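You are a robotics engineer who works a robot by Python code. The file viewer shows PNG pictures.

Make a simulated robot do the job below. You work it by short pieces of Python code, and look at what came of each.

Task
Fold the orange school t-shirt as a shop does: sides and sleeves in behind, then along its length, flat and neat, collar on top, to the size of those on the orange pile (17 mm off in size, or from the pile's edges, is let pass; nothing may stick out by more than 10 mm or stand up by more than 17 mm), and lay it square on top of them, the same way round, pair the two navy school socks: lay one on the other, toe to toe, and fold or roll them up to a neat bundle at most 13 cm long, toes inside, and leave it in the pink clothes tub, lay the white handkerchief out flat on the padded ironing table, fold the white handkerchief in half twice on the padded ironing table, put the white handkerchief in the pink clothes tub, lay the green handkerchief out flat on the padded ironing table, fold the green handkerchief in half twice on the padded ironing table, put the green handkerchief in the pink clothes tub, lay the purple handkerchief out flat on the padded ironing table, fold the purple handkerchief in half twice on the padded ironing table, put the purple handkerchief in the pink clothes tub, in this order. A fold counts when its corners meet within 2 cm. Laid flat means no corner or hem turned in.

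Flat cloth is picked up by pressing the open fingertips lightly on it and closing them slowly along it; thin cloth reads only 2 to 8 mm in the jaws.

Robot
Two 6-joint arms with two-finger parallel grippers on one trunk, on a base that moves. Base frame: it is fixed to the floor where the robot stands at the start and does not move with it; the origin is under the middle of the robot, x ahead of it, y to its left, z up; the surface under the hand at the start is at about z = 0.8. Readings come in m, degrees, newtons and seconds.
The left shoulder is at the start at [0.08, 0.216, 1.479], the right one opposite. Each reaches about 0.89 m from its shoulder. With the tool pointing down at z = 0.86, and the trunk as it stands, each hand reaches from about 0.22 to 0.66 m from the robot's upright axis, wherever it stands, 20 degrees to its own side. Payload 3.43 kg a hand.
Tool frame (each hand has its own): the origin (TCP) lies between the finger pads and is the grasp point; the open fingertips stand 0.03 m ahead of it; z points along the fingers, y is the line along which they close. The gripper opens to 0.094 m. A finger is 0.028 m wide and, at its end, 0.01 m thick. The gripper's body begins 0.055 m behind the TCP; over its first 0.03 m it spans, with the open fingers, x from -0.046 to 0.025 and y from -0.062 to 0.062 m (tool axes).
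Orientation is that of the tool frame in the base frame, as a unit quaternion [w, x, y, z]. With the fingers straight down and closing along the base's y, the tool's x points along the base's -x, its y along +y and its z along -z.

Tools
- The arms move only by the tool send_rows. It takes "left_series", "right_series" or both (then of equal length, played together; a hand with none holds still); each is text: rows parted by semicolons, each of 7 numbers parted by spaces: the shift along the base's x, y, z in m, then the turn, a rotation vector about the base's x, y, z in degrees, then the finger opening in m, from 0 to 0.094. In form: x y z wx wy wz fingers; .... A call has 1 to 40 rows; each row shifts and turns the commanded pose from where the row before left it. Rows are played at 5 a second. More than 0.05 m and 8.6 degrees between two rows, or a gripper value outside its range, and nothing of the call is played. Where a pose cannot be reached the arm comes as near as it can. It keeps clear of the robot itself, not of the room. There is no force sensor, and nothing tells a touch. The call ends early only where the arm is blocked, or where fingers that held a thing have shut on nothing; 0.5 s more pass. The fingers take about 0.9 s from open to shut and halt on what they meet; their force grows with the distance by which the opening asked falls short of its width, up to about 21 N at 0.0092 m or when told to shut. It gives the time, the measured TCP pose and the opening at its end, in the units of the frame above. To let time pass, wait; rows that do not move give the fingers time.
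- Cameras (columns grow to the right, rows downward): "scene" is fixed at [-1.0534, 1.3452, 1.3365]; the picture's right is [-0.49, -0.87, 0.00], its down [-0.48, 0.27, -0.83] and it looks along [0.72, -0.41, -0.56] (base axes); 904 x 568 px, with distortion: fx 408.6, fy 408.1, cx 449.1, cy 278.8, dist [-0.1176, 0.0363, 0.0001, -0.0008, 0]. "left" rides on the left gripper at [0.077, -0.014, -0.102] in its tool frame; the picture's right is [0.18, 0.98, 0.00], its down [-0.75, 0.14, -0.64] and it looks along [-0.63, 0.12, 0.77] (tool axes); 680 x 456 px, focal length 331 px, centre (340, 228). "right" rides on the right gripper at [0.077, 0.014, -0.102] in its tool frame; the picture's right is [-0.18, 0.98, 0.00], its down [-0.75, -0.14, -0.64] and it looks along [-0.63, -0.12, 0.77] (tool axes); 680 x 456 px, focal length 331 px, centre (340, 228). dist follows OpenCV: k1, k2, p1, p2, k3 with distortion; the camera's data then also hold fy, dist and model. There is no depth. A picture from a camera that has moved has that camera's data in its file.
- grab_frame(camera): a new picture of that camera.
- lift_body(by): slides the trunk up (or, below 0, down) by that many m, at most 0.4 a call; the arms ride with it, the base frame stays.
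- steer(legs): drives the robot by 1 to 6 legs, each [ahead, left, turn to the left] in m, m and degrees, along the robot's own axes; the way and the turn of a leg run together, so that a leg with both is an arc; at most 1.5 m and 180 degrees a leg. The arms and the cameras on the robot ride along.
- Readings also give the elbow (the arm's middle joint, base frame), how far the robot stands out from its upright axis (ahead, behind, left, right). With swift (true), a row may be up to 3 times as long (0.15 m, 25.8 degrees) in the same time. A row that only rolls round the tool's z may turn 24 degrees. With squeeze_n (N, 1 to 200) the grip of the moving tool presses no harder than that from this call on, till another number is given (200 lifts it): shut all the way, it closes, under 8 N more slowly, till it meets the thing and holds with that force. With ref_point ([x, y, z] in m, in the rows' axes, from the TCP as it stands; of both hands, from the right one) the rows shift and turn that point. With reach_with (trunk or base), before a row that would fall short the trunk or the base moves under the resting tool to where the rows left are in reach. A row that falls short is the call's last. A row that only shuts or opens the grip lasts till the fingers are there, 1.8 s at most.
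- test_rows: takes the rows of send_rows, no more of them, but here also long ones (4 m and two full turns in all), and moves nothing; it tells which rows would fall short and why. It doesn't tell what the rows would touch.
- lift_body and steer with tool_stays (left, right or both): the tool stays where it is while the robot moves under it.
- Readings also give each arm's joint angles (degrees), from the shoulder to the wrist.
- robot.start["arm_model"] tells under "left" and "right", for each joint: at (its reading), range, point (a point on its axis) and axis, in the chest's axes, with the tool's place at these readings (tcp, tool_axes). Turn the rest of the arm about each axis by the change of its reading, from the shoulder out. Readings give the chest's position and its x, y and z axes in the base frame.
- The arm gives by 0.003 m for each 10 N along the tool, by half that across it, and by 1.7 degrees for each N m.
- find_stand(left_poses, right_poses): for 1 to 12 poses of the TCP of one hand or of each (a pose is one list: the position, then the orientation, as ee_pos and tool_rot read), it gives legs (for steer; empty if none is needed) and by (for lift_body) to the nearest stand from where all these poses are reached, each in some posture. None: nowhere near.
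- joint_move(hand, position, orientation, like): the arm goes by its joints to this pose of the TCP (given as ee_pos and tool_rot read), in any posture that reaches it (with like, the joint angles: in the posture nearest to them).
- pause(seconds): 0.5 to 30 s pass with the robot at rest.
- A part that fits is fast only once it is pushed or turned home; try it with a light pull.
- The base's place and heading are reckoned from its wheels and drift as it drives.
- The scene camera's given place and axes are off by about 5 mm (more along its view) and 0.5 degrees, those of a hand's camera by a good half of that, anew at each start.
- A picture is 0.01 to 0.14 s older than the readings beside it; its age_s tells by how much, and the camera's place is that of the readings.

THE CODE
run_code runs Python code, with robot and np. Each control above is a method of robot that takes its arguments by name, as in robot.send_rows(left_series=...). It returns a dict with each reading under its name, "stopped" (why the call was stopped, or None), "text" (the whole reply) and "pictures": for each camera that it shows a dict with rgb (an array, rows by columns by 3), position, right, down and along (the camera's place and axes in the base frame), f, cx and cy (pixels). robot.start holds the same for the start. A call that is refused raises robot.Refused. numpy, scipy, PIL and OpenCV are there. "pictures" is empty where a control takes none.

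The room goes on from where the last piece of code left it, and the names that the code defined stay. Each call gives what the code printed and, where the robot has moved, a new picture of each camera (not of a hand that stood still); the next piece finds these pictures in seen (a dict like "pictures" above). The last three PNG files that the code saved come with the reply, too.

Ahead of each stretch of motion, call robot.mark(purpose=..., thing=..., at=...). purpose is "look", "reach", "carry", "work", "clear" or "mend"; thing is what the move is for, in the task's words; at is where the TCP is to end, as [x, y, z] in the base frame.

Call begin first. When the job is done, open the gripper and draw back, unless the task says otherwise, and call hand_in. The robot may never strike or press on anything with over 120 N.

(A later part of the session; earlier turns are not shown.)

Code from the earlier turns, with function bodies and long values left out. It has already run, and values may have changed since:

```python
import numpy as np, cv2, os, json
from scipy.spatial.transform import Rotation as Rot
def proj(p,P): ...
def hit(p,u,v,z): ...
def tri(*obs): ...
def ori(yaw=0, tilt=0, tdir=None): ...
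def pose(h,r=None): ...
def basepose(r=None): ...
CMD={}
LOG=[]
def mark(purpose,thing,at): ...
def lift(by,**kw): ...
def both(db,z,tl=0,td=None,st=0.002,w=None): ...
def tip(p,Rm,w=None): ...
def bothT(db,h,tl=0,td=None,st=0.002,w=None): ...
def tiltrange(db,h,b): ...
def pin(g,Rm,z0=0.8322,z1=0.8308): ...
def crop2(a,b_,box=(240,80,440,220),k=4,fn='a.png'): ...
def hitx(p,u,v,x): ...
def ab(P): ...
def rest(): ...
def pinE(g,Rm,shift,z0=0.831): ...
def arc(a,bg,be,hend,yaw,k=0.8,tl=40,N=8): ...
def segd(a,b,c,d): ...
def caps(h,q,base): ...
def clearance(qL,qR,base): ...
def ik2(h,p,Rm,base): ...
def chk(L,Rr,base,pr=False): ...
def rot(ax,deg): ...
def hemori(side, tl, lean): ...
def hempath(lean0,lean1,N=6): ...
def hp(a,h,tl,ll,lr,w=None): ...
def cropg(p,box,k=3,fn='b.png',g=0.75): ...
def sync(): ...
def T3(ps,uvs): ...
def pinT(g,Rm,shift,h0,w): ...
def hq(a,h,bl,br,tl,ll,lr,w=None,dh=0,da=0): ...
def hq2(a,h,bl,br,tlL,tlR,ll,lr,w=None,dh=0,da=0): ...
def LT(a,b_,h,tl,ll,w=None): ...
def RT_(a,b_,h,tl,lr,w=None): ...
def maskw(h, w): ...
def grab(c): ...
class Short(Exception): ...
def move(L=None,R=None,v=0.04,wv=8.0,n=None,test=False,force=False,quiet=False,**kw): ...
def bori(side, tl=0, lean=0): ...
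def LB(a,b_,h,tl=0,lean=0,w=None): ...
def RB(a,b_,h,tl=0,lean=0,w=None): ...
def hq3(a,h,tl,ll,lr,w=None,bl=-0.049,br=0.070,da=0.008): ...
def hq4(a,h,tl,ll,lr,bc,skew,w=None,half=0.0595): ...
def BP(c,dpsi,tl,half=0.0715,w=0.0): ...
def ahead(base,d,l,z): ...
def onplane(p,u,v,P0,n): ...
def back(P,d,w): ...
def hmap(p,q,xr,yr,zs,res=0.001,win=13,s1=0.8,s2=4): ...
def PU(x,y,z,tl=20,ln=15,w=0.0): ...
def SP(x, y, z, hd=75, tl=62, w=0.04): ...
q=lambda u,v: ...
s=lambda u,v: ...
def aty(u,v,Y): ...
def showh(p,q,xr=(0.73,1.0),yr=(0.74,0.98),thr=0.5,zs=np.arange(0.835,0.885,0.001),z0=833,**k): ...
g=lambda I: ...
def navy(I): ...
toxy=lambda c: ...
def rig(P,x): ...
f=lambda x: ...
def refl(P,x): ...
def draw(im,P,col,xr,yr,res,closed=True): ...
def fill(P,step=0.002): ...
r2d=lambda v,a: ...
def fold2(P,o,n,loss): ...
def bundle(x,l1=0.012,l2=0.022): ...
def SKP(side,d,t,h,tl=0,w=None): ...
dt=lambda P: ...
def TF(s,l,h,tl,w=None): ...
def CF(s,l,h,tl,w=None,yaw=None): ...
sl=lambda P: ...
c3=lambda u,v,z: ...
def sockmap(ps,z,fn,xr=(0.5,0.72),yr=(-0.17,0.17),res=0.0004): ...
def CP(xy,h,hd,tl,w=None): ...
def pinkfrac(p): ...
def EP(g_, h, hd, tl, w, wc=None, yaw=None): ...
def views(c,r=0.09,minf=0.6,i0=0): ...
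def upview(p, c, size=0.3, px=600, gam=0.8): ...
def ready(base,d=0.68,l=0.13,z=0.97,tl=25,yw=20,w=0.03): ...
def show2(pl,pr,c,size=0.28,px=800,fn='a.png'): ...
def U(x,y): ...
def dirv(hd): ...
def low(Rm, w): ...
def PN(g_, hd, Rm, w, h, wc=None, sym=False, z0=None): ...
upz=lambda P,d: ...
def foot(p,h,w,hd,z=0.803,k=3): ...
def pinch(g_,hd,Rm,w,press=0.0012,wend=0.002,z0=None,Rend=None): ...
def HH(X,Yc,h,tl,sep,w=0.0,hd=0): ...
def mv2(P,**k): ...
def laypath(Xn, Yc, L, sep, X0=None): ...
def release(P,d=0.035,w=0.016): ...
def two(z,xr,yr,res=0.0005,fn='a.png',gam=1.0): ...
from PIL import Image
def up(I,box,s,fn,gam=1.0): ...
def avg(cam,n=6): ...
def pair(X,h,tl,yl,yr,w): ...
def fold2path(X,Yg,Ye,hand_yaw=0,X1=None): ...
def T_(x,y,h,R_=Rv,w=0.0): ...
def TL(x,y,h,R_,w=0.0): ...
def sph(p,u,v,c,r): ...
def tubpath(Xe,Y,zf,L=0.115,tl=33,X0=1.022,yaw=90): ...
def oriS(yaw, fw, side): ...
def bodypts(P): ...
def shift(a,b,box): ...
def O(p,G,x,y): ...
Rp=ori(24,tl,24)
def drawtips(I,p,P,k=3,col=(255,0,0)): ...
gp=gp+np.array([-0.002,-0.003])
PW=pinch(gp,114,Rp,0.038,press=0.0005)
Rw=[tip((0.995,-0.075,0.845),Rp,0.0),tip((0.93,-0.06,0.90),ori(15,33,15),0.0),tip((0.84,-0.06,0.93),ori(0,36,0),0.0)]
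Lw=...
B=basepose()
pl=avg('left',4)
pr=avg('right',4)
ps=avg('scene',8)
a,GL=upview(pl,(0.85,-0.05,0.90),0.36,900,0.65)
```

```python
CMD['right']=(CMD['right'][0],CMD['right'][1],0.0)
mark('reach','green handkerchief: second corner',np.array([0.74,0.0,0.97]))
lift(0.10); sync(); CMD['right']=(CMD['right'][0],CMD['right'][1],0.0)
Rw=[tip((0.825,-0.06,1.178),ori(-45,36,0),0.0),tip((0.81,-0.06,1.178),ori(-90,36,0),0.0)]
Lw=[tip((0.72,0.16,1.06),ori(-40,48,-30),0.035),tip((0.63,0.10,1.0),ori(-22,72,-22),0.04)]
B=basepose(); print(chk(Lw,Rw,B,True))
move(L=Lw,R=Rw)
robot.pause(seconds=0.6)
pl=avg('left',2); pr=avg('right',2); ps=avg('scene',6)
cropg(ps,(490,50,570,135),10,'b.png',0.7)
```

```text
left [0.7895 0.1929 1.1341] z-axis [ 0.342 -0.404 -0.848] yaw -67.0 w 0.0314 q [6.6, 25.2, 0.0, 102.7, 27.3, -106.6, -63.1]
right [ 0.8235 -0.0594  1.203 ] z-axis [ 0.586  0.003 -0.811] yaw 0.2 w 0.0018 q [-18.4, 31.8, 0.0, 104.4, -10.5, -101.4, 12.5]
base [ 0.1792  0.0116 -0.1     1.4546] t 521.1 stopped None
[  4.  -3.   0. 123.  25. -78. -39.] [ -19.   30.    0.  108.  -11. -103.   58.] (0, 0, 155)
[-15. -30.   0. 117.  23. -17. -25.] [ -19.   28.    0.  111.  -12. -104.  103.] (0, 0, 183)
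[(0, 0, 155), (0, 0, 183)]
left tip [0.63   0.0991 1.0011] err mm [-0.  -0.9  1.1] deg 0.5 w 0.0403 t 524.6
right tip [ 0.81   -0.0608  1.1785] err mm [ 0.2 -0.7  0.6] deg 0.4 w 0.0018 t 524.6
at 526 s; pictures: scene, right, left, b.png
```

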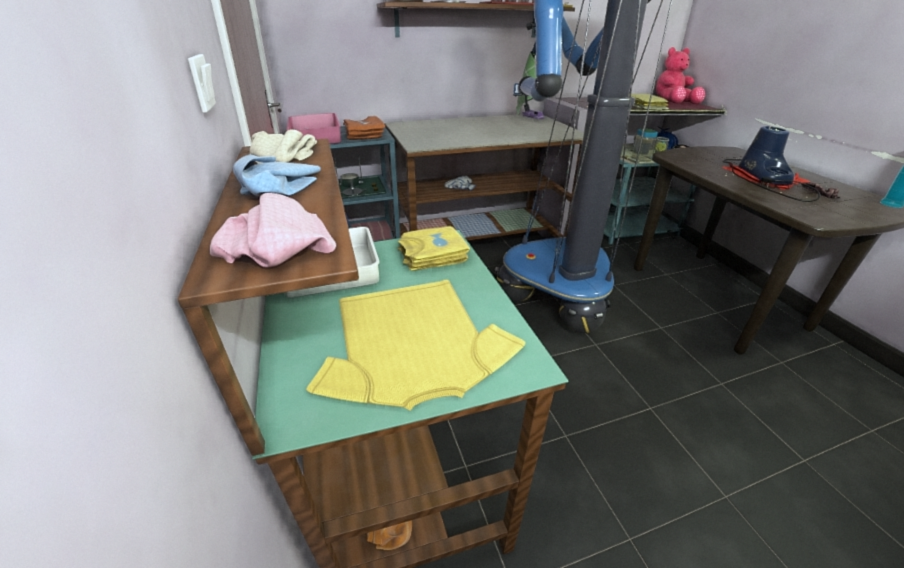

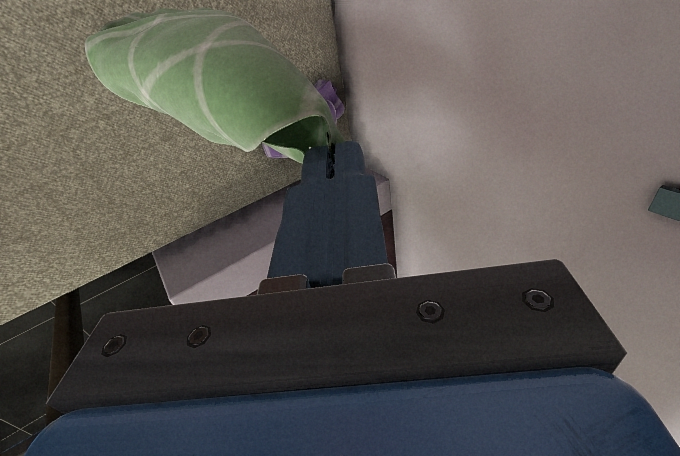

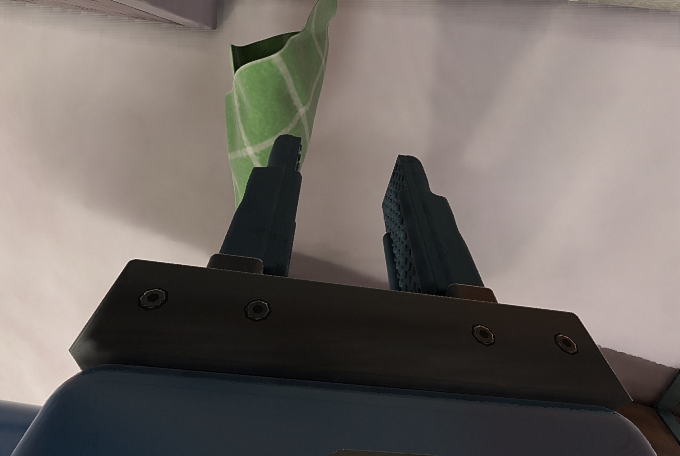

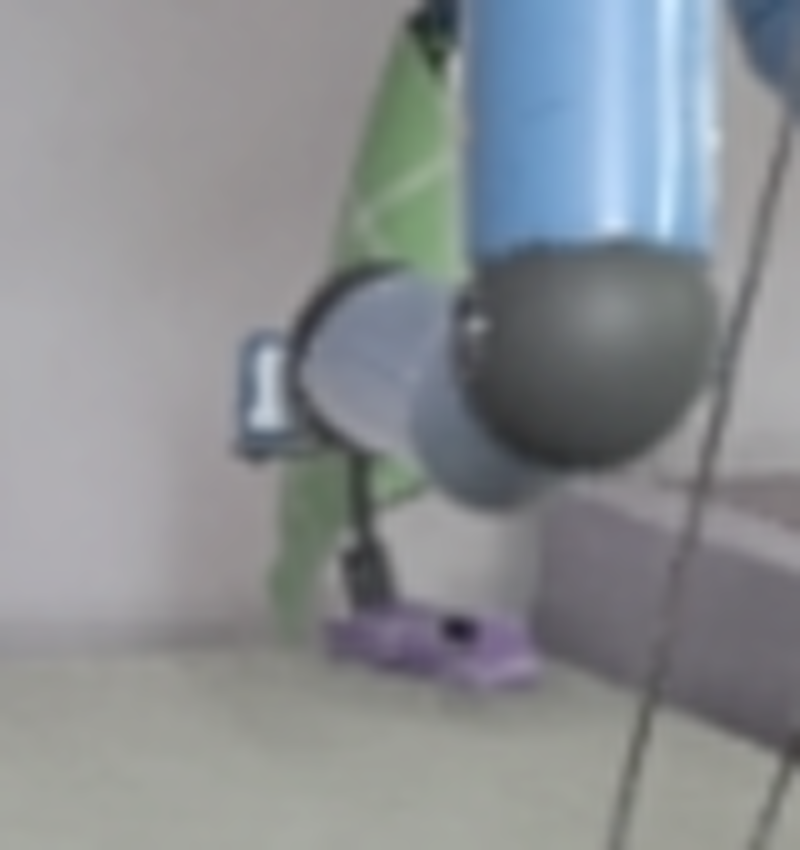

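```python
pl=avg('left',2); pr=avg('right',2)
cropg(pl,(200,0,360,220),5,'a.png',0.7); cropg(pr,(70,0,370,200),4,'b.png',0.7)
print(pl['position'],pr['position'])
```

```text
[0.4871 0.1418 0.9677] [0.7458 0.0167 1.293 ]
at 529 s; pictures: a.png, b.png
```

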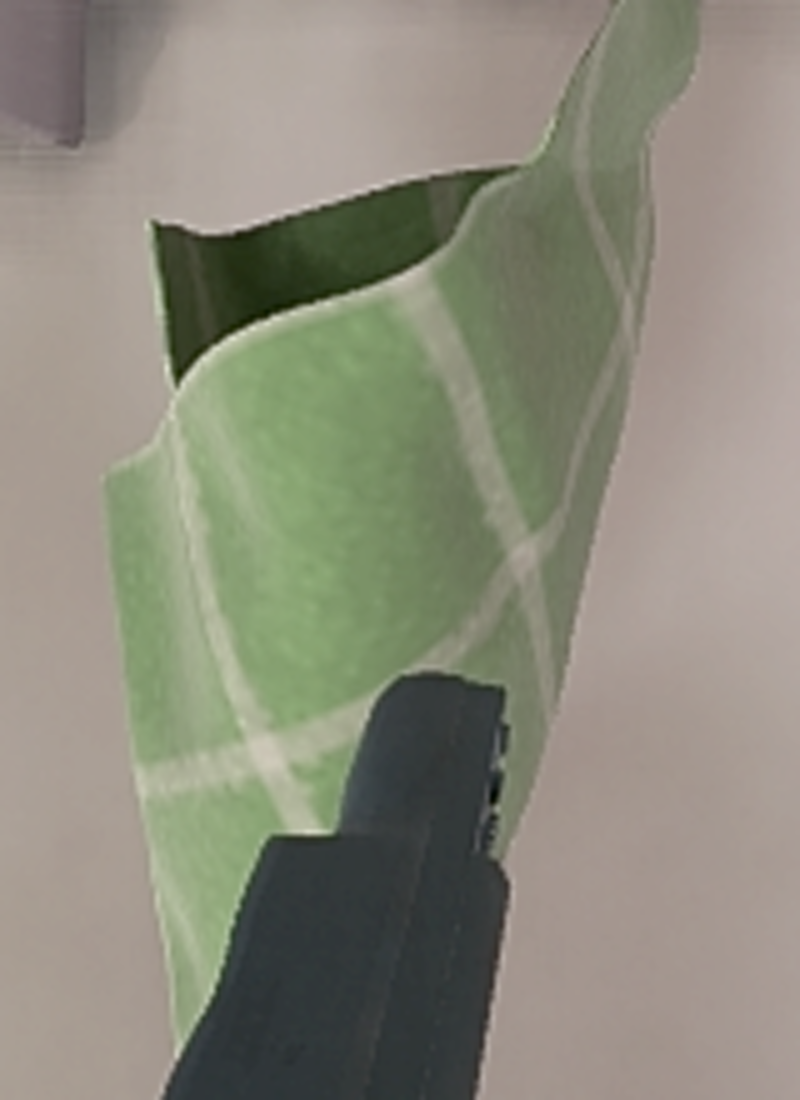

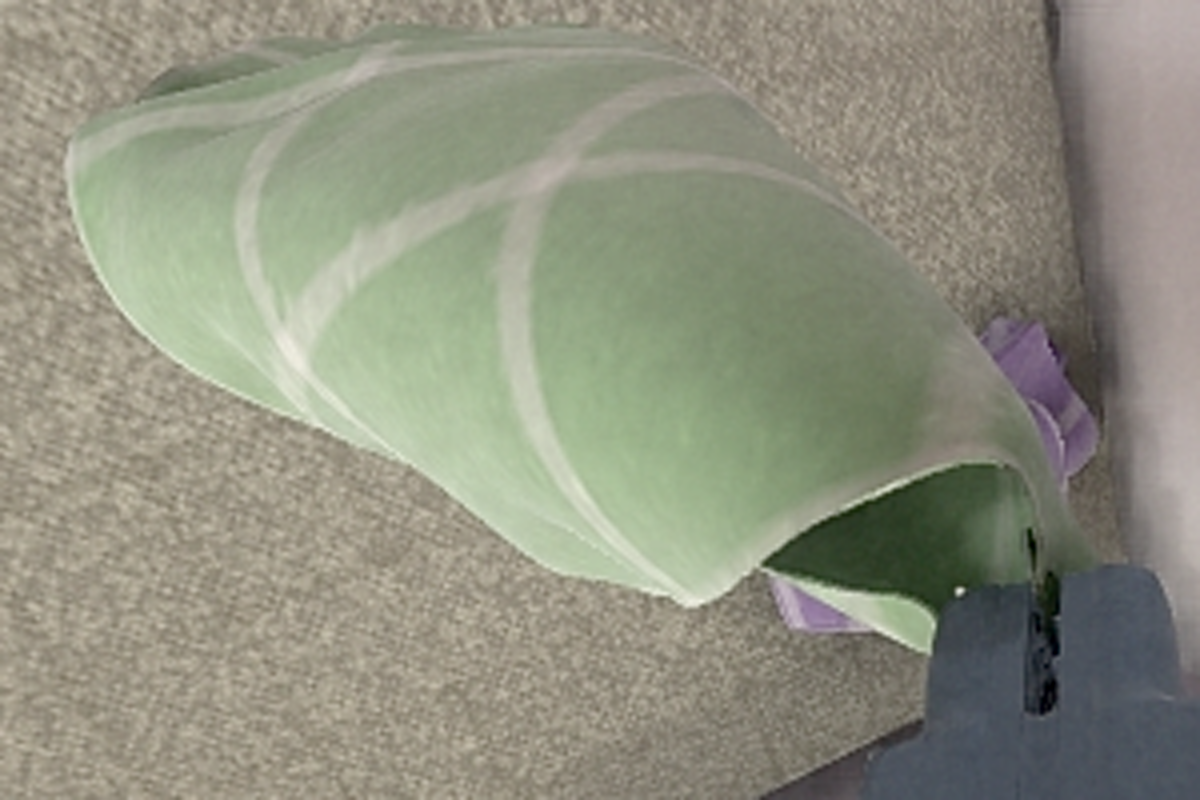

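```python
def Lq(x,y): return (pl,200+(x+0.5)/5-0.5,(y+0.5)/5-0.5)
def Rq_(x,y): return (pr,70+(x+0.5)/4-0.5,(y+0.5)/4-0.5)
for nm,l,r in [('C2',(105,477),(550,570)),('cross',(265,757),(290,345)),('stripe/hemD',(175,400),(315,420)),('cross2',(522,560),(375,62)),('stripe2/hemD',(410,280),(68,160)),('stripe/hemA',(138,782),(690,603))]:
    print(nm,tri(Lq(*l),Rq_(*r)))
P_,R_,_=pose('right'); tp=P_+0.03*R_[:,2]
for r in (0.23,0.245,0.26): print(r,sph(pl,221,95,tp,r),sph(pl,230,44,tp,r))
```

```text
C2 (array([ 0.7919, -0.0908,  0.9861]), [array([-1.1,  0. ]), array([ 0.2, -1.2])])
cross (array([ 0.7625, -0.0281,  1.0274]), [array([1.3, 0. ]), array([-0.2,  1.8])])
stripe/hemD (array([ 0.7634, -0.0521,  0.9688]), [array([1.5, 0.1]), array([-0.2,  1.6])])
cross2 (array([0.8014, 0.0022, 0.9863]), [array([2. , 0.4]), array([0.1, 3.2])])
stripe2/hemD (array([ 0.7489, -0.0006,  0.945 ]), [array([0.9, 0.1]), array([0., 1.])])
stripe/hemA (array([ 0.803 , -0.0859,  1.0486]), [array([ 0.2, -0. ]), array([-0.1,  0.3])])
0.23 [array([ 0.084, -0.105, -0.187]), array([-0.109,  0.041, -0.198])] None
0.245 [array([ 0.105, -0.121, -0.185]), array([-0.13 ,  0.057, -0.199])] [array([-0.066,  0.015, -0.236]), array([ 0.004, -0.036, -0.242])]
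0.26 [array([ 0.124, -0.135, -0.184]), array([-0.149,  0.071, -0.201])] [array([-0.109,  0.046, -0.231]), array([ 0.048, -0.068, -0.246])]
at 529 s; pictures: none, as the robot has not moved
```

```python
print([l for l in LOG[-1].split('\n') if 'allow' in l])
pl0,pr0=pl,pr
Rw=[(CMD['right'][0],ori(-150,36,0),0.0)]
Lw=[tip((0.63,0.0,1.0),ori(5,80,5),0.05),tip((0.645,-0.10,1.0),ori(28,86,28),0.055)]
B=basepose(); print(chk(Lw,Rw*2,B,True))
move(L=Lw,R=[(CMD['right'][0],ori(-120,36,0),0.0)]+Rw,test=True)
```

```text
["left joints allow a turn about the tool's z of: [150.0, -200.0]", "right joints allow a turn about the tool's z of: [70.0, -270.0]"]
[-60. -11.   0.  98. -80. -65.  88.] [ -19.   28.    0.  111.  -12. -104.  163.] (0, 0, 71)
[-68.  23.   0.  52. -85. -94. 106.] [ -19.   28.    0.  111.  -12. -104.  163.] (0, 0, 14)
[(0, 0, 71), (0, 0, 14)]
8 rows [4, 4] left hand would fall short: row 5, 6, 7, 8 (row 5: the arm would meet the robot's body; short by 0.019 m and 4.0 degrees; no clear posture reaches the last pose from here; it does with the base -0.071 m ahead and -0.071 to the left; with reach_with the robot looks for a place from which the rows are in reach)
at 529 s; pictures: scene
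```

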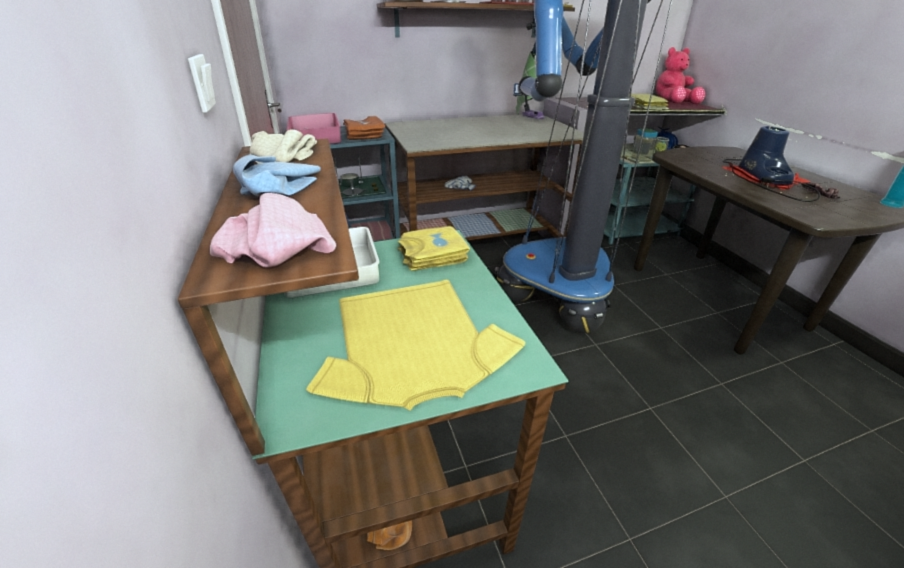

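```python
B=basepose()
for Yr in (-0.06,0.03,0.12):
  for td in (0,-25,-50):
    best=None
    for yaw in range(-120,-200,-5):
        P=tip((0.88,Yr,1.165),ori(yaw,36,td)); q,e=ik2('right',P[0],P[1],B)
        if e<1 and abs(q[6])<168 and abs(q[5])<113: best=(yaw,P,q)
    if best is None: print(Yr,td,None); continue
    out=[]
    for h in (10,25,40,55):
        res=[]
        for d in (0.09,0.0):
            c=np.array([0.845,Yr,0.985])-d*dirv(h); PL=tip(c,ori(h,88,h)); qL,eL=ik2('left',PL[0],PL[1],B)
            res.append((round(eL),int(qL[0]),int(qL[5]),round(clearance(qL,best[2],B)*1000)))
        out.append((h,res))
    print(Yr,td,best[0],best[2].round(),out)
```

```text
-0.06 0 -195 [ -17.   35.    0.   95.  -10.  -95. -152.] [(10, [(0, -52, -62, 78), (0, -42, -55, 73)]), (25, [(5, -55, -79, -12), (16, -45, -68, 17)]), (40, [(47, -55, -81, -49), (46, -46, -74, -1)]), (55, [(90, -54, -83, -67), (77, -46, -79, -17)])]
-0.06 -25 -195 [ -22.   39.    0.   87.  -26.  -99. -153.] [(10, [(0, -52, -62, 85), (0, -42, -55, 64)]), (25, [(5, -55, -79, -13), (16, -45, -68, -1)]), (40, [(47, -55, -81, -48), (46, -46, -74, -22)]), (55, [(90, -54, -83, -79), (77, -46, -79, -34)])]
-0.06 -50 -195 [ -25.   47.    0.   71.  -36. -105. -154.] [(10, [(0, -52, -62, 118), (0, -42, -55, 80)]), (25, [(5, -55, -79, 20), (16, -45, -68, 6)]), (40, [(47, -55, -81, -10), (46, -46, -74, -18)]), (55, [(90, -54, -83, -37), (77, -46, -79, -38)])]
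0.03 0 -195 [ -26.   39.    0.   87.  -15.  -93. -144.] [(10, [(0, -43, -54, 118), (0, -33, -45, 121)]), (25, [(0, -48, -74, 76), (0, -38, -64, 74)]), (40, [(11, -50, -86, -23), (15, -40, -77, 13)]), (55, [(53, -49, -87, -49), (45, -40, -82, -5)])]
0.03 -25 -195 [ -31.   45.    0.   75.  -29.  -97. -144.] [(10, [(0, -43, -54, 132), (0, -33, -45, 122)]), (25, [(0, -48, -74, 91), (0, -38, -64, 74)]), (40, [(11, -50, -86, -18), (15, -40, -77, -2)]), (55, [(53, -49, -87, -49), (45, -40, -82, -18)])]
0.03 -50 -195 [ -33.   56.    0.   54.  -37. -102. -143.] [(10, [(0, -43, -54, 181), (0, -33, -45, 156)]), (25, [(0, -48, -74, 142), (0, -38, -64, 110)]), (40, [(11, -50, -86, 21), (15, -40, -77, 15)]), (55, [(53, -49, -87, -5), (45, -40, -82, -3)])]
0.12 0 -195 [ -34.   46.    0.   73.  -19.  -88. -136.] [(10, [(0, -31, -42, 165), (0, -22, -34, 156)]), (25, [(0, -39, -65, 129), (0, -28, -54, 128)]), (40, [(0, -43, -82, 76), (0, -32, -73, 77)]), (55, [(20, -43, -90, -25), (18, -33, -83, 12)])]
0.12 -25 -195 [ -38.   55.    0.   56.  -31.  -92. -134.] [(10, [(0, -31, -42, 191), (0, -22, -34, 156)]), (25, [(0, -39, -65, 161), (0, -28, -54, 148)]), (40, [(0, -43, -82, 106), (0, -32, -73, 88)]), (55, [(20, -43, -90, -17), (18, -33, -83, 0)])]
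0.12 -50 None
at 529 s; pictures: none, as the robot has not moved
```

```python
Rw=[tip((0.84,0.02,1.172),ori(-116,36,-8),0.0),tip((0.87,0.10,1.166),ori(-141,36,-15),0.0)]
Lw=[tip((0.69,0.075,0.995),ori(8,80,8),0.045),tip((0.745,0.04,0.985),ori(34,88,34),0.045)]
print(chk(Lw,Rw,B,True))
move(L=Lw,R=Rw,wv=7)
robot.pause(seconds=1.0)
pl=avg('left',1); pr=avg('right',1)
cropg(pl,(200,0,480,260),4,'a.png',0.7)
```

```text
[-42. -12.   0.  99. -80. -50.  86.] [ -29.   36.    0.   95.  -21. -100.  135.] (0, 0, 100)
[-47.  16.   0.  58. -90. -81. 106.] [ -38.   52.    0.   60.  -34.  -92. -172.] (0, 50, 115)
[(0, 0, 100), (0, 50, 115)]
left tip [0.7463 0.0393 0.9862] err mm [ 1.2 -0.6  1.2] deg 0.2 w 0.0434 t 532.4
right tip [0.8701 0.0993 1.166 ] err mm [ 0.3 -0.8  0.1] deg 0.5 w 0.0018 t 532.4
at 534 s; pictures: scene, right, left, a.png
```

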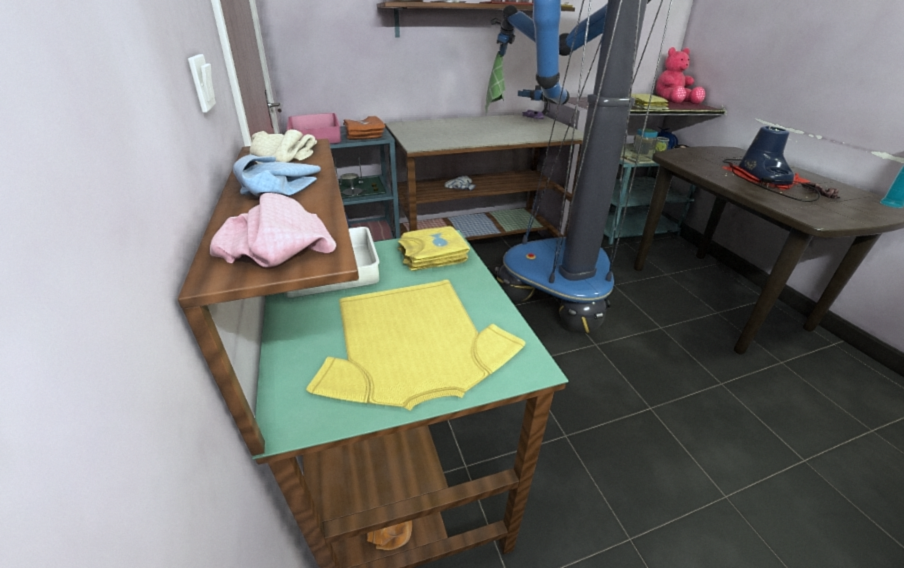

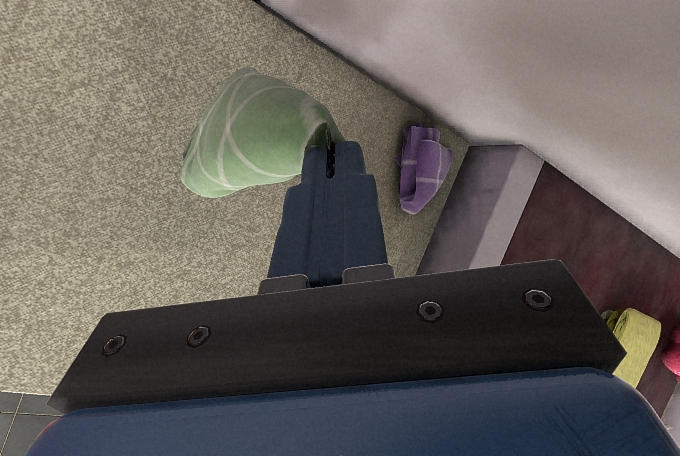

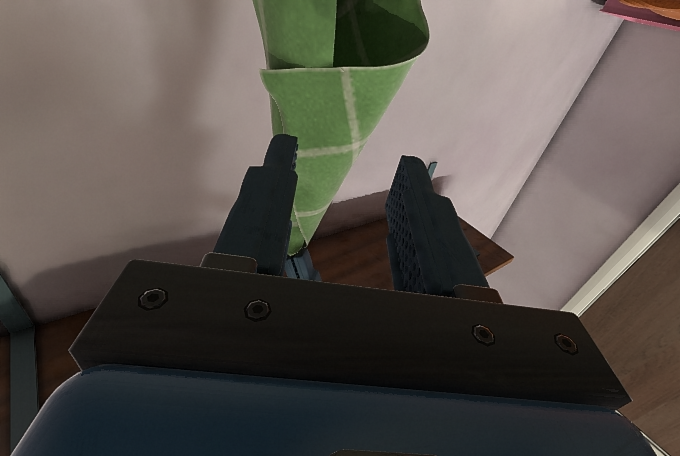

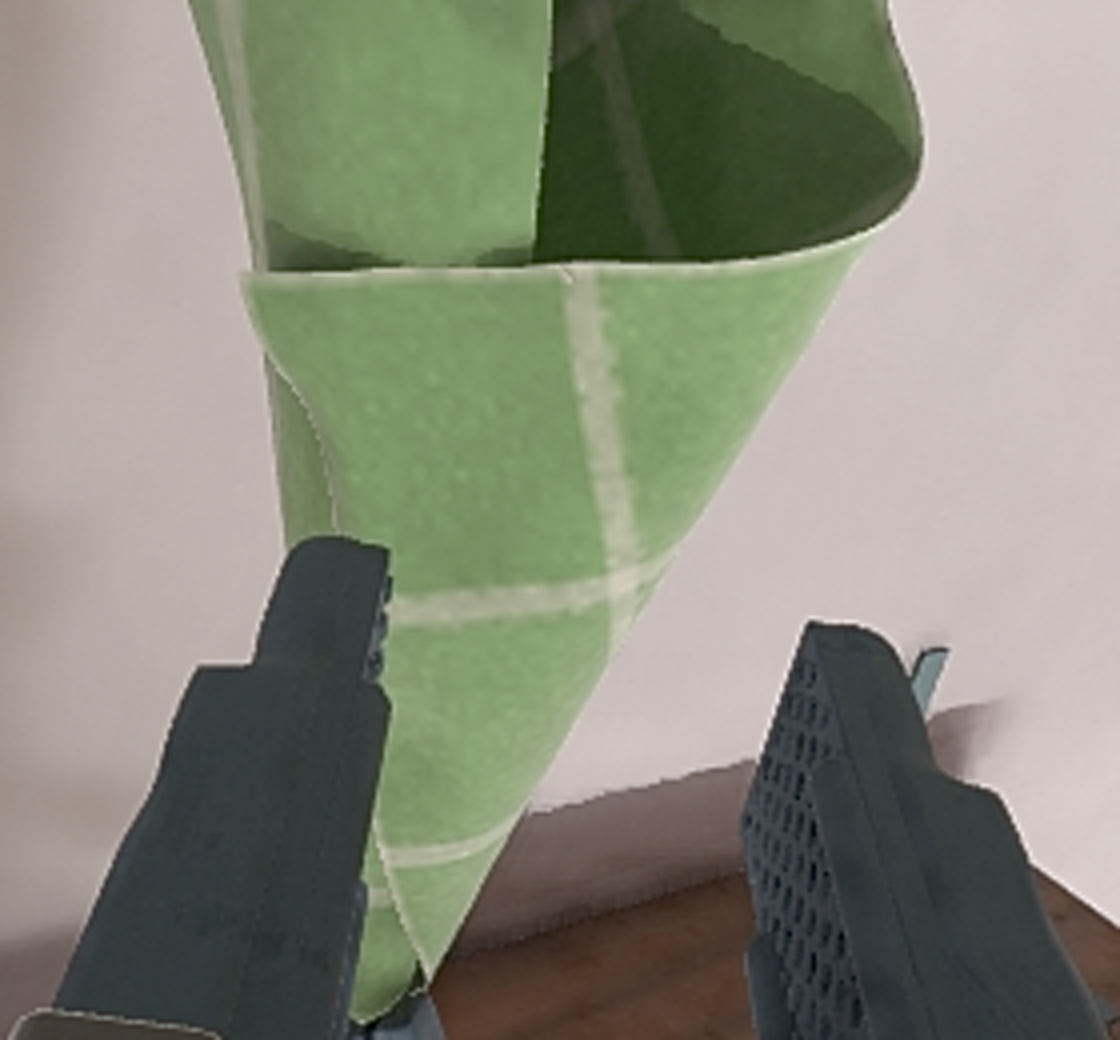

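```python
ps=avg('scene',8); pl=avg('left',1); pr=avg('right',1)
cropg(ps,(475,40,525,120),12,'b.png',0.7); cropg(pr,(170,55,350,205),6,'c.png',0.7)
P_,R_,_=pose('right'); tp=P_+0.03*R_[:,2]
for nm,uv in [('C2',(260.3,68.5)),('stripeD',(346,67)),('cross',(355.5,146)),('stripeA',(291,153))]:
    o=np.array(pl['position']); d=hitx(pl,*uv,0.85)-o
    print(nm,[(o+d*(X-o[0])/d[0]).round(3) for X in (0.80,0.82,0.84,0.86,0.88)])
print(pl['position'])
```

```text
C2 [array([0.8  , 0.022, 0.955]), array([0.82 , 0.031, 0.961]), array([0.84 , 0.04 , 0.966]), array([0.86 , 0.049, 0.972]), array([0.88 , 0.058, 0.977])]
stripeD [array([0.8  , 0.072, 0.953]), array([0.82 , 0.087, 0.958]), array([0.84 , 0.102, 0.963]), array([0.86 , 0.117, 0.968]), array([0.88 , 0.133, 0.973])]
cross [array([0.8  , 0.092, 1.001]), array([0.82 , 0.109, 1.013]), array([0.84 , 0.127, 1.024]), array([0.86 , 0.145, 1.035]), array([0.88 , 0.162, 1.047])]
stripeA [array([0.8  , 0.043, 1.001]), array([0.82 , 0.055, 1.013]), array([0.84 , 0.066, 1.024]), array([0.86 , 0.078, 1.035]), array([0.88 , 0.09 , 1.046])]
[ 0.6431 -0.0476  0.9126]
at 536 s; pictures: b.png, c.png
```

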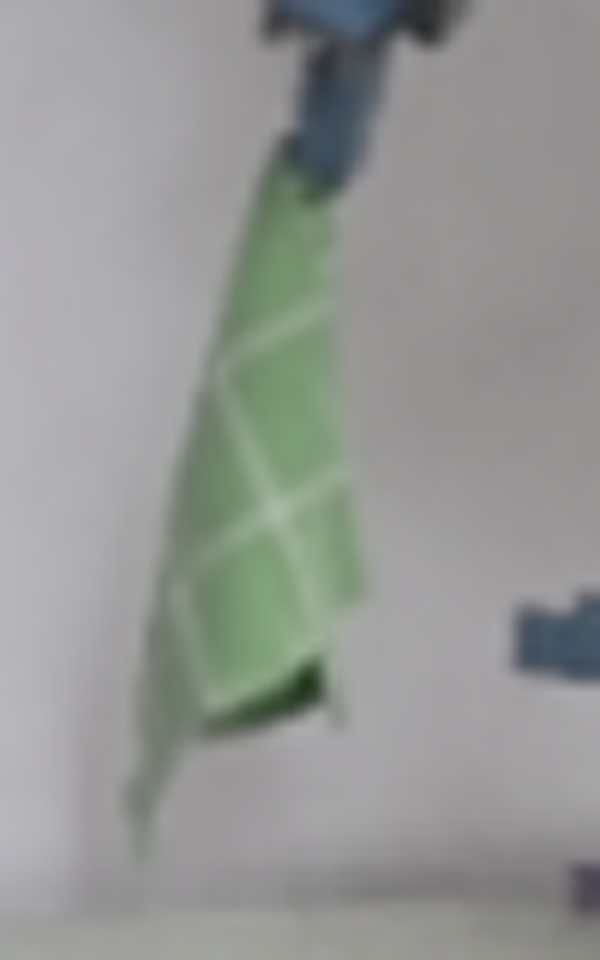

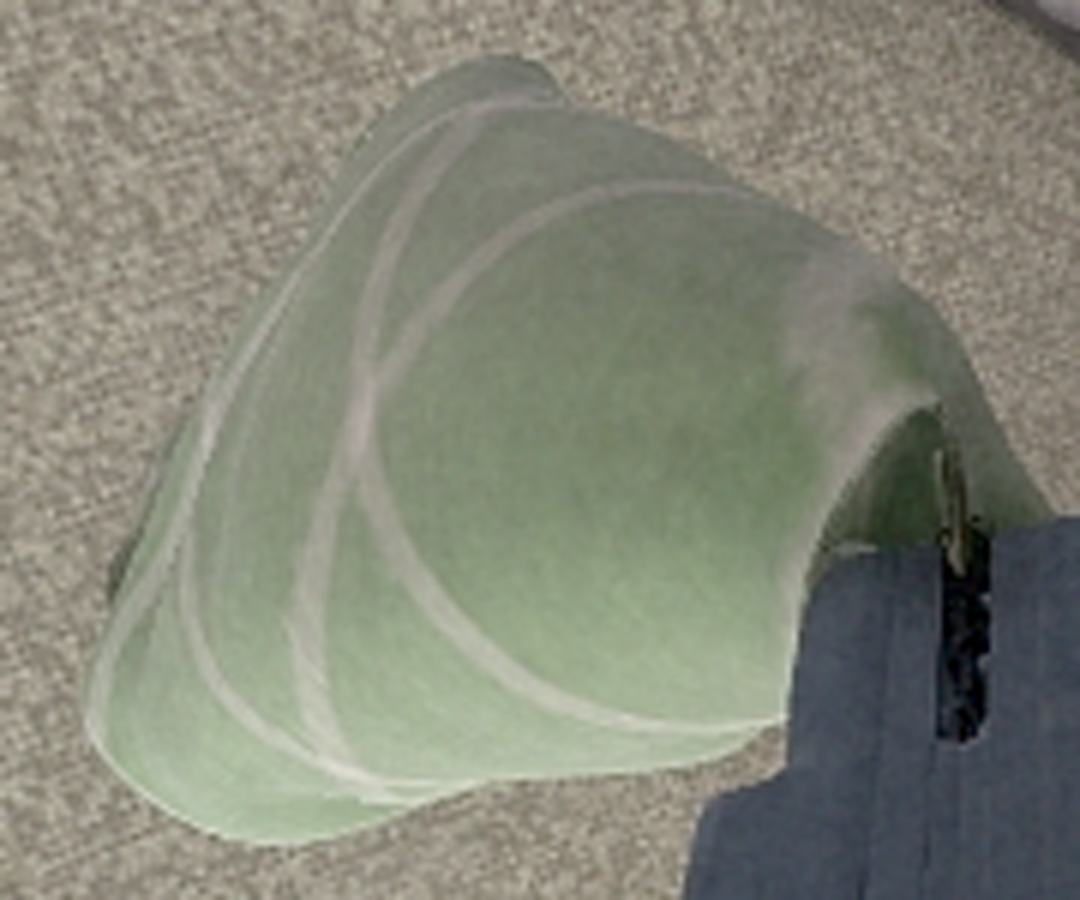

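```python
def Rq_(x,y): return (pr,170+(x+0.5)/6-0.5,55+(y+0.5)/6-0.5)
def Sq(x,y,o=(0,0)): return (ps,475+(x+0.5)/12-0.5+o[0],40+(y+0.5)/12-0.5+o[1])
cr=tri((pl,355.5,146),Rq_(345,768)); sd=tri((pl,346,67),Rq_(415,803)); print(cr,sd)
o=proj(ps,cr[0])-np.array(Sq(278,515)[1:]); print(o, proj(ps,sd[0])-np.array(Sq(322,635)[1:]))
print('C2',tri((pl,260.3,68.5),Sq(368,597,o)),'stripeA',tri((pl,290,153.5),Sq(352,470,o)))
print('hemB',tri((pl,333.5,60),Sq(325,660,o)))
for uv in [(700,765),(750,742)]: print(tri((pl,260.3,68.5),Rq_(*uv)))
```

```text
(array([0.8436, 0.1296, 1.0261]), [array([-0.5, -0.1]), array([-0.5,  0.2])]) (array([0.8417, 0.1079, 0.9638]), [array([4.9, 0.5]), array([ 3.4, -0.9])])
[4.3453 0.798 ] [3.8264 2.7639]
C2 (array([0.8905, 0.062 , 0.9811]), [array([-0.7,  1.6]), array([-0.1,  0.2])]) stripeA (array([0.8699, 0.0829, 1.041 ]), [array([ 0.1, -0.1]), array([-0., -0.])])
hemB (array([0.8513, 0.099 , 0.9617]), [array([ 0.1, -0.3]), array([-0. , -0.1])])
(array([0.8655, 0.061 , 0.9717]), [array([13.5, -1.8]), array([9. , 0.2])])
(array([0.8707, 0.0588, 0.9736]), [array([ 7.1, -1.2]), array([4.8, 0.2])])
at 536 s; pictures: none, as the robot has not moved
```

```python
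print([ (j.get('range')) for j in robot.start['arm_model']['left']['joints']] if 'joints' in robot.start['arm_model']['left'] else robot.start['arm_model']['left'])
res=[]
for cz in (1.4546,1.50):
 Bq=(B[0],B[1],B[2],cz)
 for Xr in (0.80,0.87):
  for Yr in (-0.1,0.0,0.1,0.2):
   for tl in (20,30):
    for td in (-30,-50,-70,-90):
        P=tip((Xr,Yr,1.16),ori(max(td-90,-140),tl,td)); wr=P[0]-0.24*P[1][:,2]
        if wr[0]>0.79: continue
        q,e=ik2('right',P[0],P[1],Bq)
        if e>1 or abs(q[5])>113 or not(0<q[6]<170): continue
        off=Rot.from_euler('z',td,degrees=True).apply([-0.01,-0.04,0])
        for h in (55,45,35,25,15):
            ok=True
            for d in (0.05,-0.025):
                c=np.array([Xr,Yr,0.985])+off-d*dirv(h); PL=tip(c,ori(h,88,h)); qL,eL=ik2('left',PL[0],PL[1],Bq)
                if eL>1 or abs(qL[5])>113 or clearance(qL,q,Bq)<0.04 or qL[0]<-50: ok=False; break
            if ok: res.append((130+td-h,cz,Xr,Yr,tl,td,h,q.round().tolist())); break
for r_ in sorted(res)[:14]: print(r_)
```

```text
{'at': [8.98, 20.84, 0.0, 93.96, 0.09, -114.79, -8.99], 'range': [[-107.0, 107.0], [-66.0, 124.0], [0.0, 0.0], [2.0, 147.0], [-164.0, 164.0], [-115.0, 115.0], [-172.0, 172.0]], 'point': [[0.0796, 0.2156, 0.1021], [0.0796, 0.2156, 0.0002], [0.1178, 0.2216, -0.1014], [0.2412, 0.2411, -0.3253], [0.3477, 0.2579, -0.3162], [0.5413, 0.2885, -0.2256], [0.5413, 0.2884, -0.2956]], 'axis': [[-0.0003, 0.0, 1.0], [0.1561, -0.9877, 0.0], [0.0, 0.0, 0.0], [0.1561, -0.9877, 0.0], [-0.8966, -0.1417, -0.4197], [0.1554, -0.9878, 0.0014], [-0.0006, 0.0013, 1.0]], 'slides': [False, False, False, False, False, False, False], 'tcp': [0.5414, 0.2883, -0.4306], 'tool_axes': [[-1.0, 0.0008, -0.0006], [0.0008, 1.0, -0.0013], [0.0006, -0.0013, -1.0]]}
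(45, 1.4546, 0.8, 0.2, 20, -30, 55, [-43.0, 61.0, 0.0, 47.0, -20.0, -102.0, 158.0])
(45, 1.4546, 0.8, 0.2, 30, -30, 55, [-47.0, 58.0, 0.0, 51.0, -30.0, -100.0, 159.0])
(45, 1.5, 0.8, 0.1, 20, -50, 35, [-37.0, 50.0, 0.0, 61.0, -21.0, -109.0, 169.0])
(45, 1.5, 0.8, 0.2, 20, -30, 55, [-43.0, 59.0, 0.0, 43.0, -19.0, -96.0, 160.0])
(55, 1.4546, 0.8, 0.1, 20, -30, 45, [-36.0, 49.0, 0.0, 74.0, -20.0, -113.0, 147.0])
(55, 1.4546, 0.8, 0.1, 30, -30, 45, [-40.0, 45.0, 0.0, 77.0, -30.0, -108.0, 147.0])
(55, 1.5, 0.8, 0.2, 30, -30, 45, [-47.0, 56.0, 0.0, 47.0, -29.0, -95.0, 162.0])
(65, 1.4546, 0.87, 0.0, 30, -50, 15, [-29.0, 52.0, 0.0, 63.0, -31.0, -106.0, 158.0])
(65, 1.4546, 0.87, 0.1, 30, -30, 35, [-36.0, 55.0, 0.0, 57.0, -27.0, -98.0, 148.0])
(65, 1.5, 0.8, 0.1, 20, -30, 35, [-36.0, 45.0, 0.0, 71.0, -19.0, -107.0, 149.0])
(65, 1.5, 0.8, 0.1, 30, -30, 35, [-40.0, 42.0, 0.0, 75.0, -29.0, -103.0, 150.0])
(85, 1.4546, 0.87, 0.0, 30, -30, 15, [-27.0, 46.0, 0.0, 76.0, -26.0, -103.0, 137.0])
(85, 1.5, 0.87, 0.1, 30, -30, 15, [-36.0, 53.0, 0.0, 54.0, -27.0, -92.0, 151.0])
at 536 s; pictures: none, as the robot has not moved
```

```python
Rw=[tip((0.80,0.20,1.16),ori(-129,20,-33),0.0)]
Lw=[tip((0.738,0.098,0.985),ori(55,88,55),0.05)]
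move(L=Lw,R=Rw,v=0.025)
robot.pause(seconds=1.2)
pl=avg('left',1); pr=avg('right',1); ps=avg('scene',6)
cropg(pl,(200,0,480,260),4,'a.png',0.7); cropg(ps,(465,40,525,120),11,'b.png',0.7)
```

```text
left tip [0.7386 0.0976 0.9863] err mm [ 0.6 -0.4  1.2] deg 0.4 w 0.0504 t 537.3
right tip [0.7993 0.1985 1.1609] err mm [-0.7 -1.4  0.9] deg 0.3 w 0.0018 t 537.3
at 539 s; pictures: scene, right, left, a.png, b.png
```

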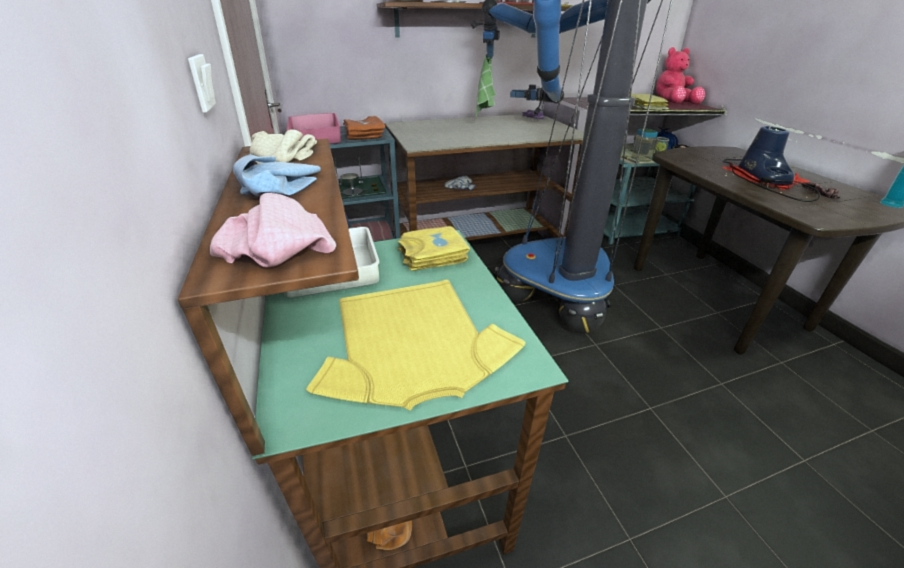

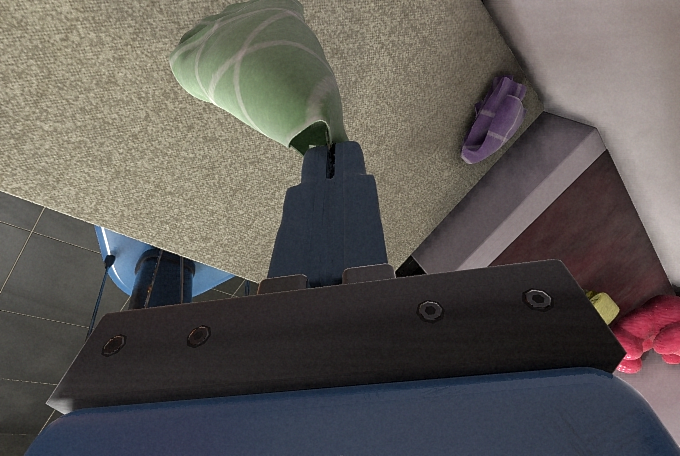

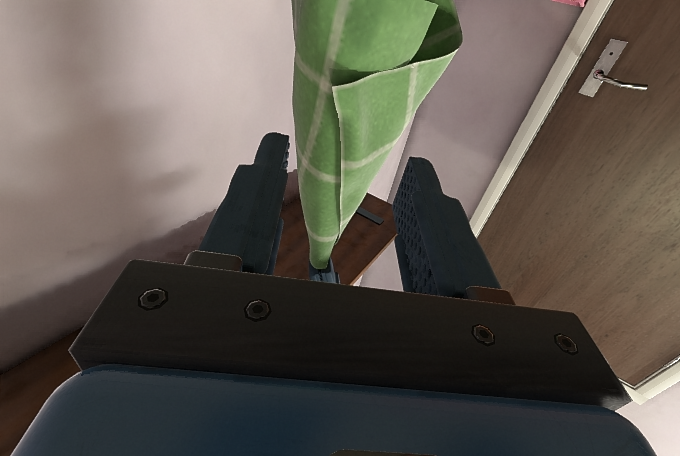

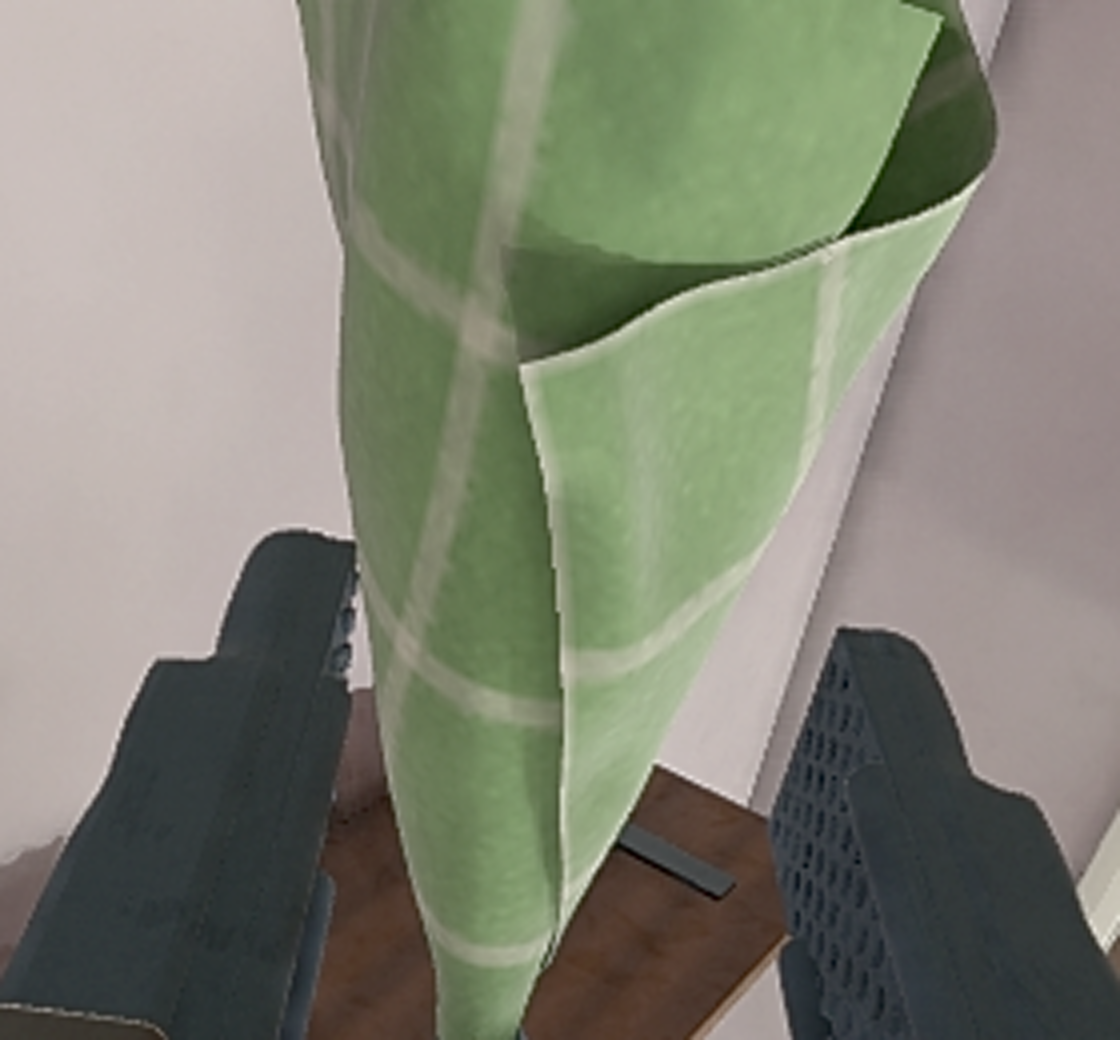

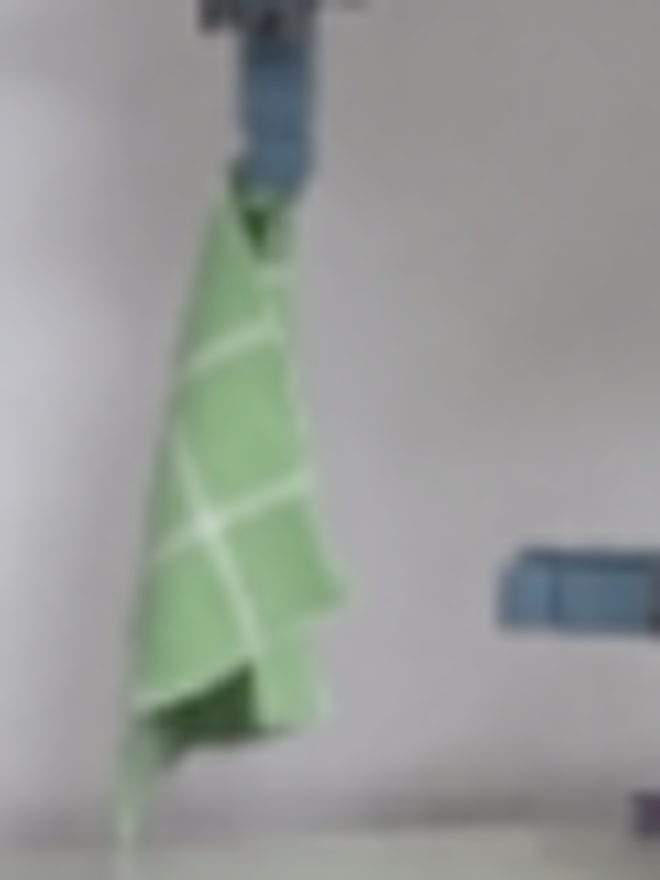

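```python
def Sq(x,y,o=(0,0)): return (ps,465+(x+0.5)/11-0.5+o[0],40+(y+0.5)/11-0.5+o[1])
def Lq(x,y): return (pl,200+(x+0.5)/4-0.5,(y+0.5)/4-0.5)
pl=avg('left',1)
P_,R_,_=pose('left'); tl_=P_+0.03*R_[:,2]
print('fingertip check',proj(ps,tl_+R_[:,1]*0.03*np.sign(R_[1,1])),Sq(498,592)[1:])
o=(4.3,0.8); pts={}
for nm,l,s in [('C2',(520,366),(348,603)),('stripeD',(835,243),(257,652)),('stripeA',(563,665),(308,478)),('C4',(941,17),(262,728))]:
    r_=tri(Lq(*l),Sq(*s,o)); pts[nm]=r_[0]; print(nm,r_,'tool',(R_.T@(r_[0]-tl_)).round(3))
cropg(pr,(160,0,360,170),5,'c.png',0.7); print(proj(pr,pts['C2']),proj(pr,pts['stripeD']),proj(pr,pts['stripeA']))
```

```text
fingertip check [514.3024  94.7865] (509.8181818181818, 93.36363636363637)
C2 (array([0.7925, 0.158 , 0.9729]), [array([-0.5,  1.4]), array([-0.1,  0.1])]) tool [ 0.011 -0.01   0.081]
stripeD (array([0.7705, 0.2134, 0.9542]), [array([-1.7,  3.8]), array([-0.1,  0.5])]) tool [0.029 0.04  0.114]
stripeA (array([0.7886, 0.1838, 1.0317]), [array([-0.3,  0.8]), array([-0.1,  0.1])]) tool [-0.048  0.008  0.098]
C4 (array([0.7633, 0.2117, 0.9204]), [array([-2. ,  4.3]), array([-0.1,  0.4])]) tool [0.063 0.045 0.109]
[303.0275 122.8594] [238.1943 104.0755] [292.2563 129.5721]
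at 541 s; pictures: c.png
```

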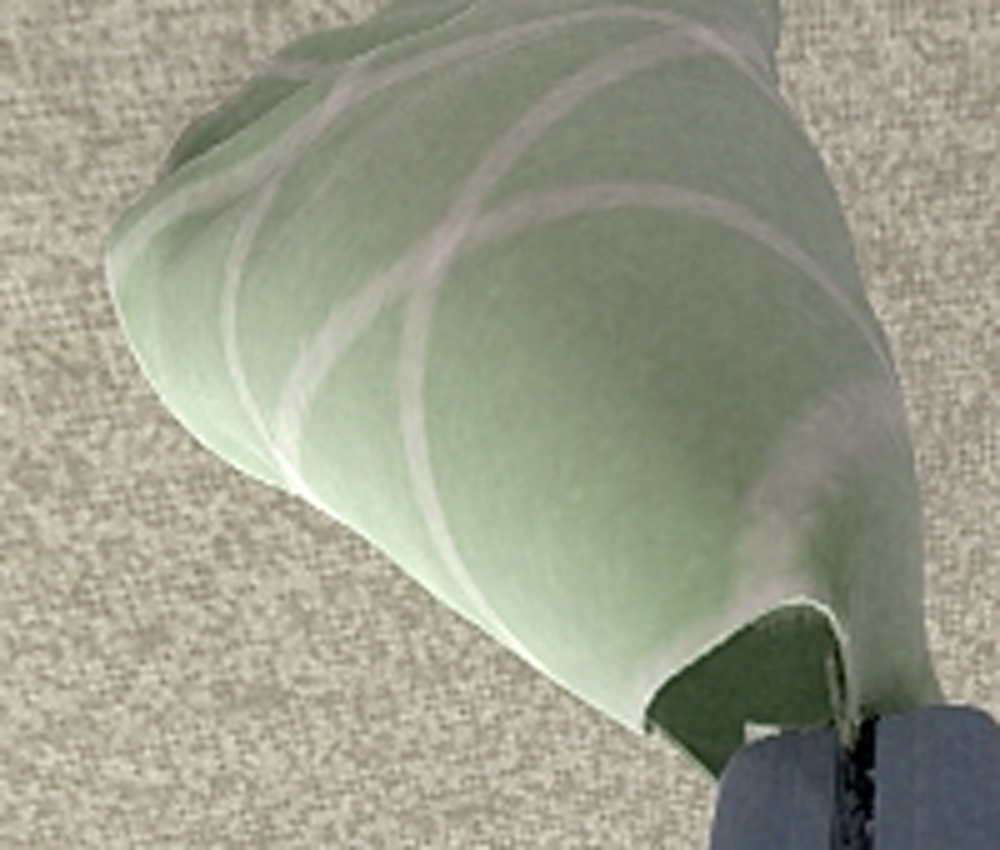

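```python
c=tl_+R_@np.array([-0.002,0.006,0.103])
move(L=[tip(c,CMD['left'][1],0.05)],v=0.026)
pl=avg('left',1)
cropg(pl,(220,20,480,260),4,'a.png',0.7)
```

```text
left tip [0.7934 0.1859 0.9865] err mm [0.8 0.3 1. ] deg 0.3 w 0.0504 t 542.5
at 543 s; pictures: scene, left, a.png
```

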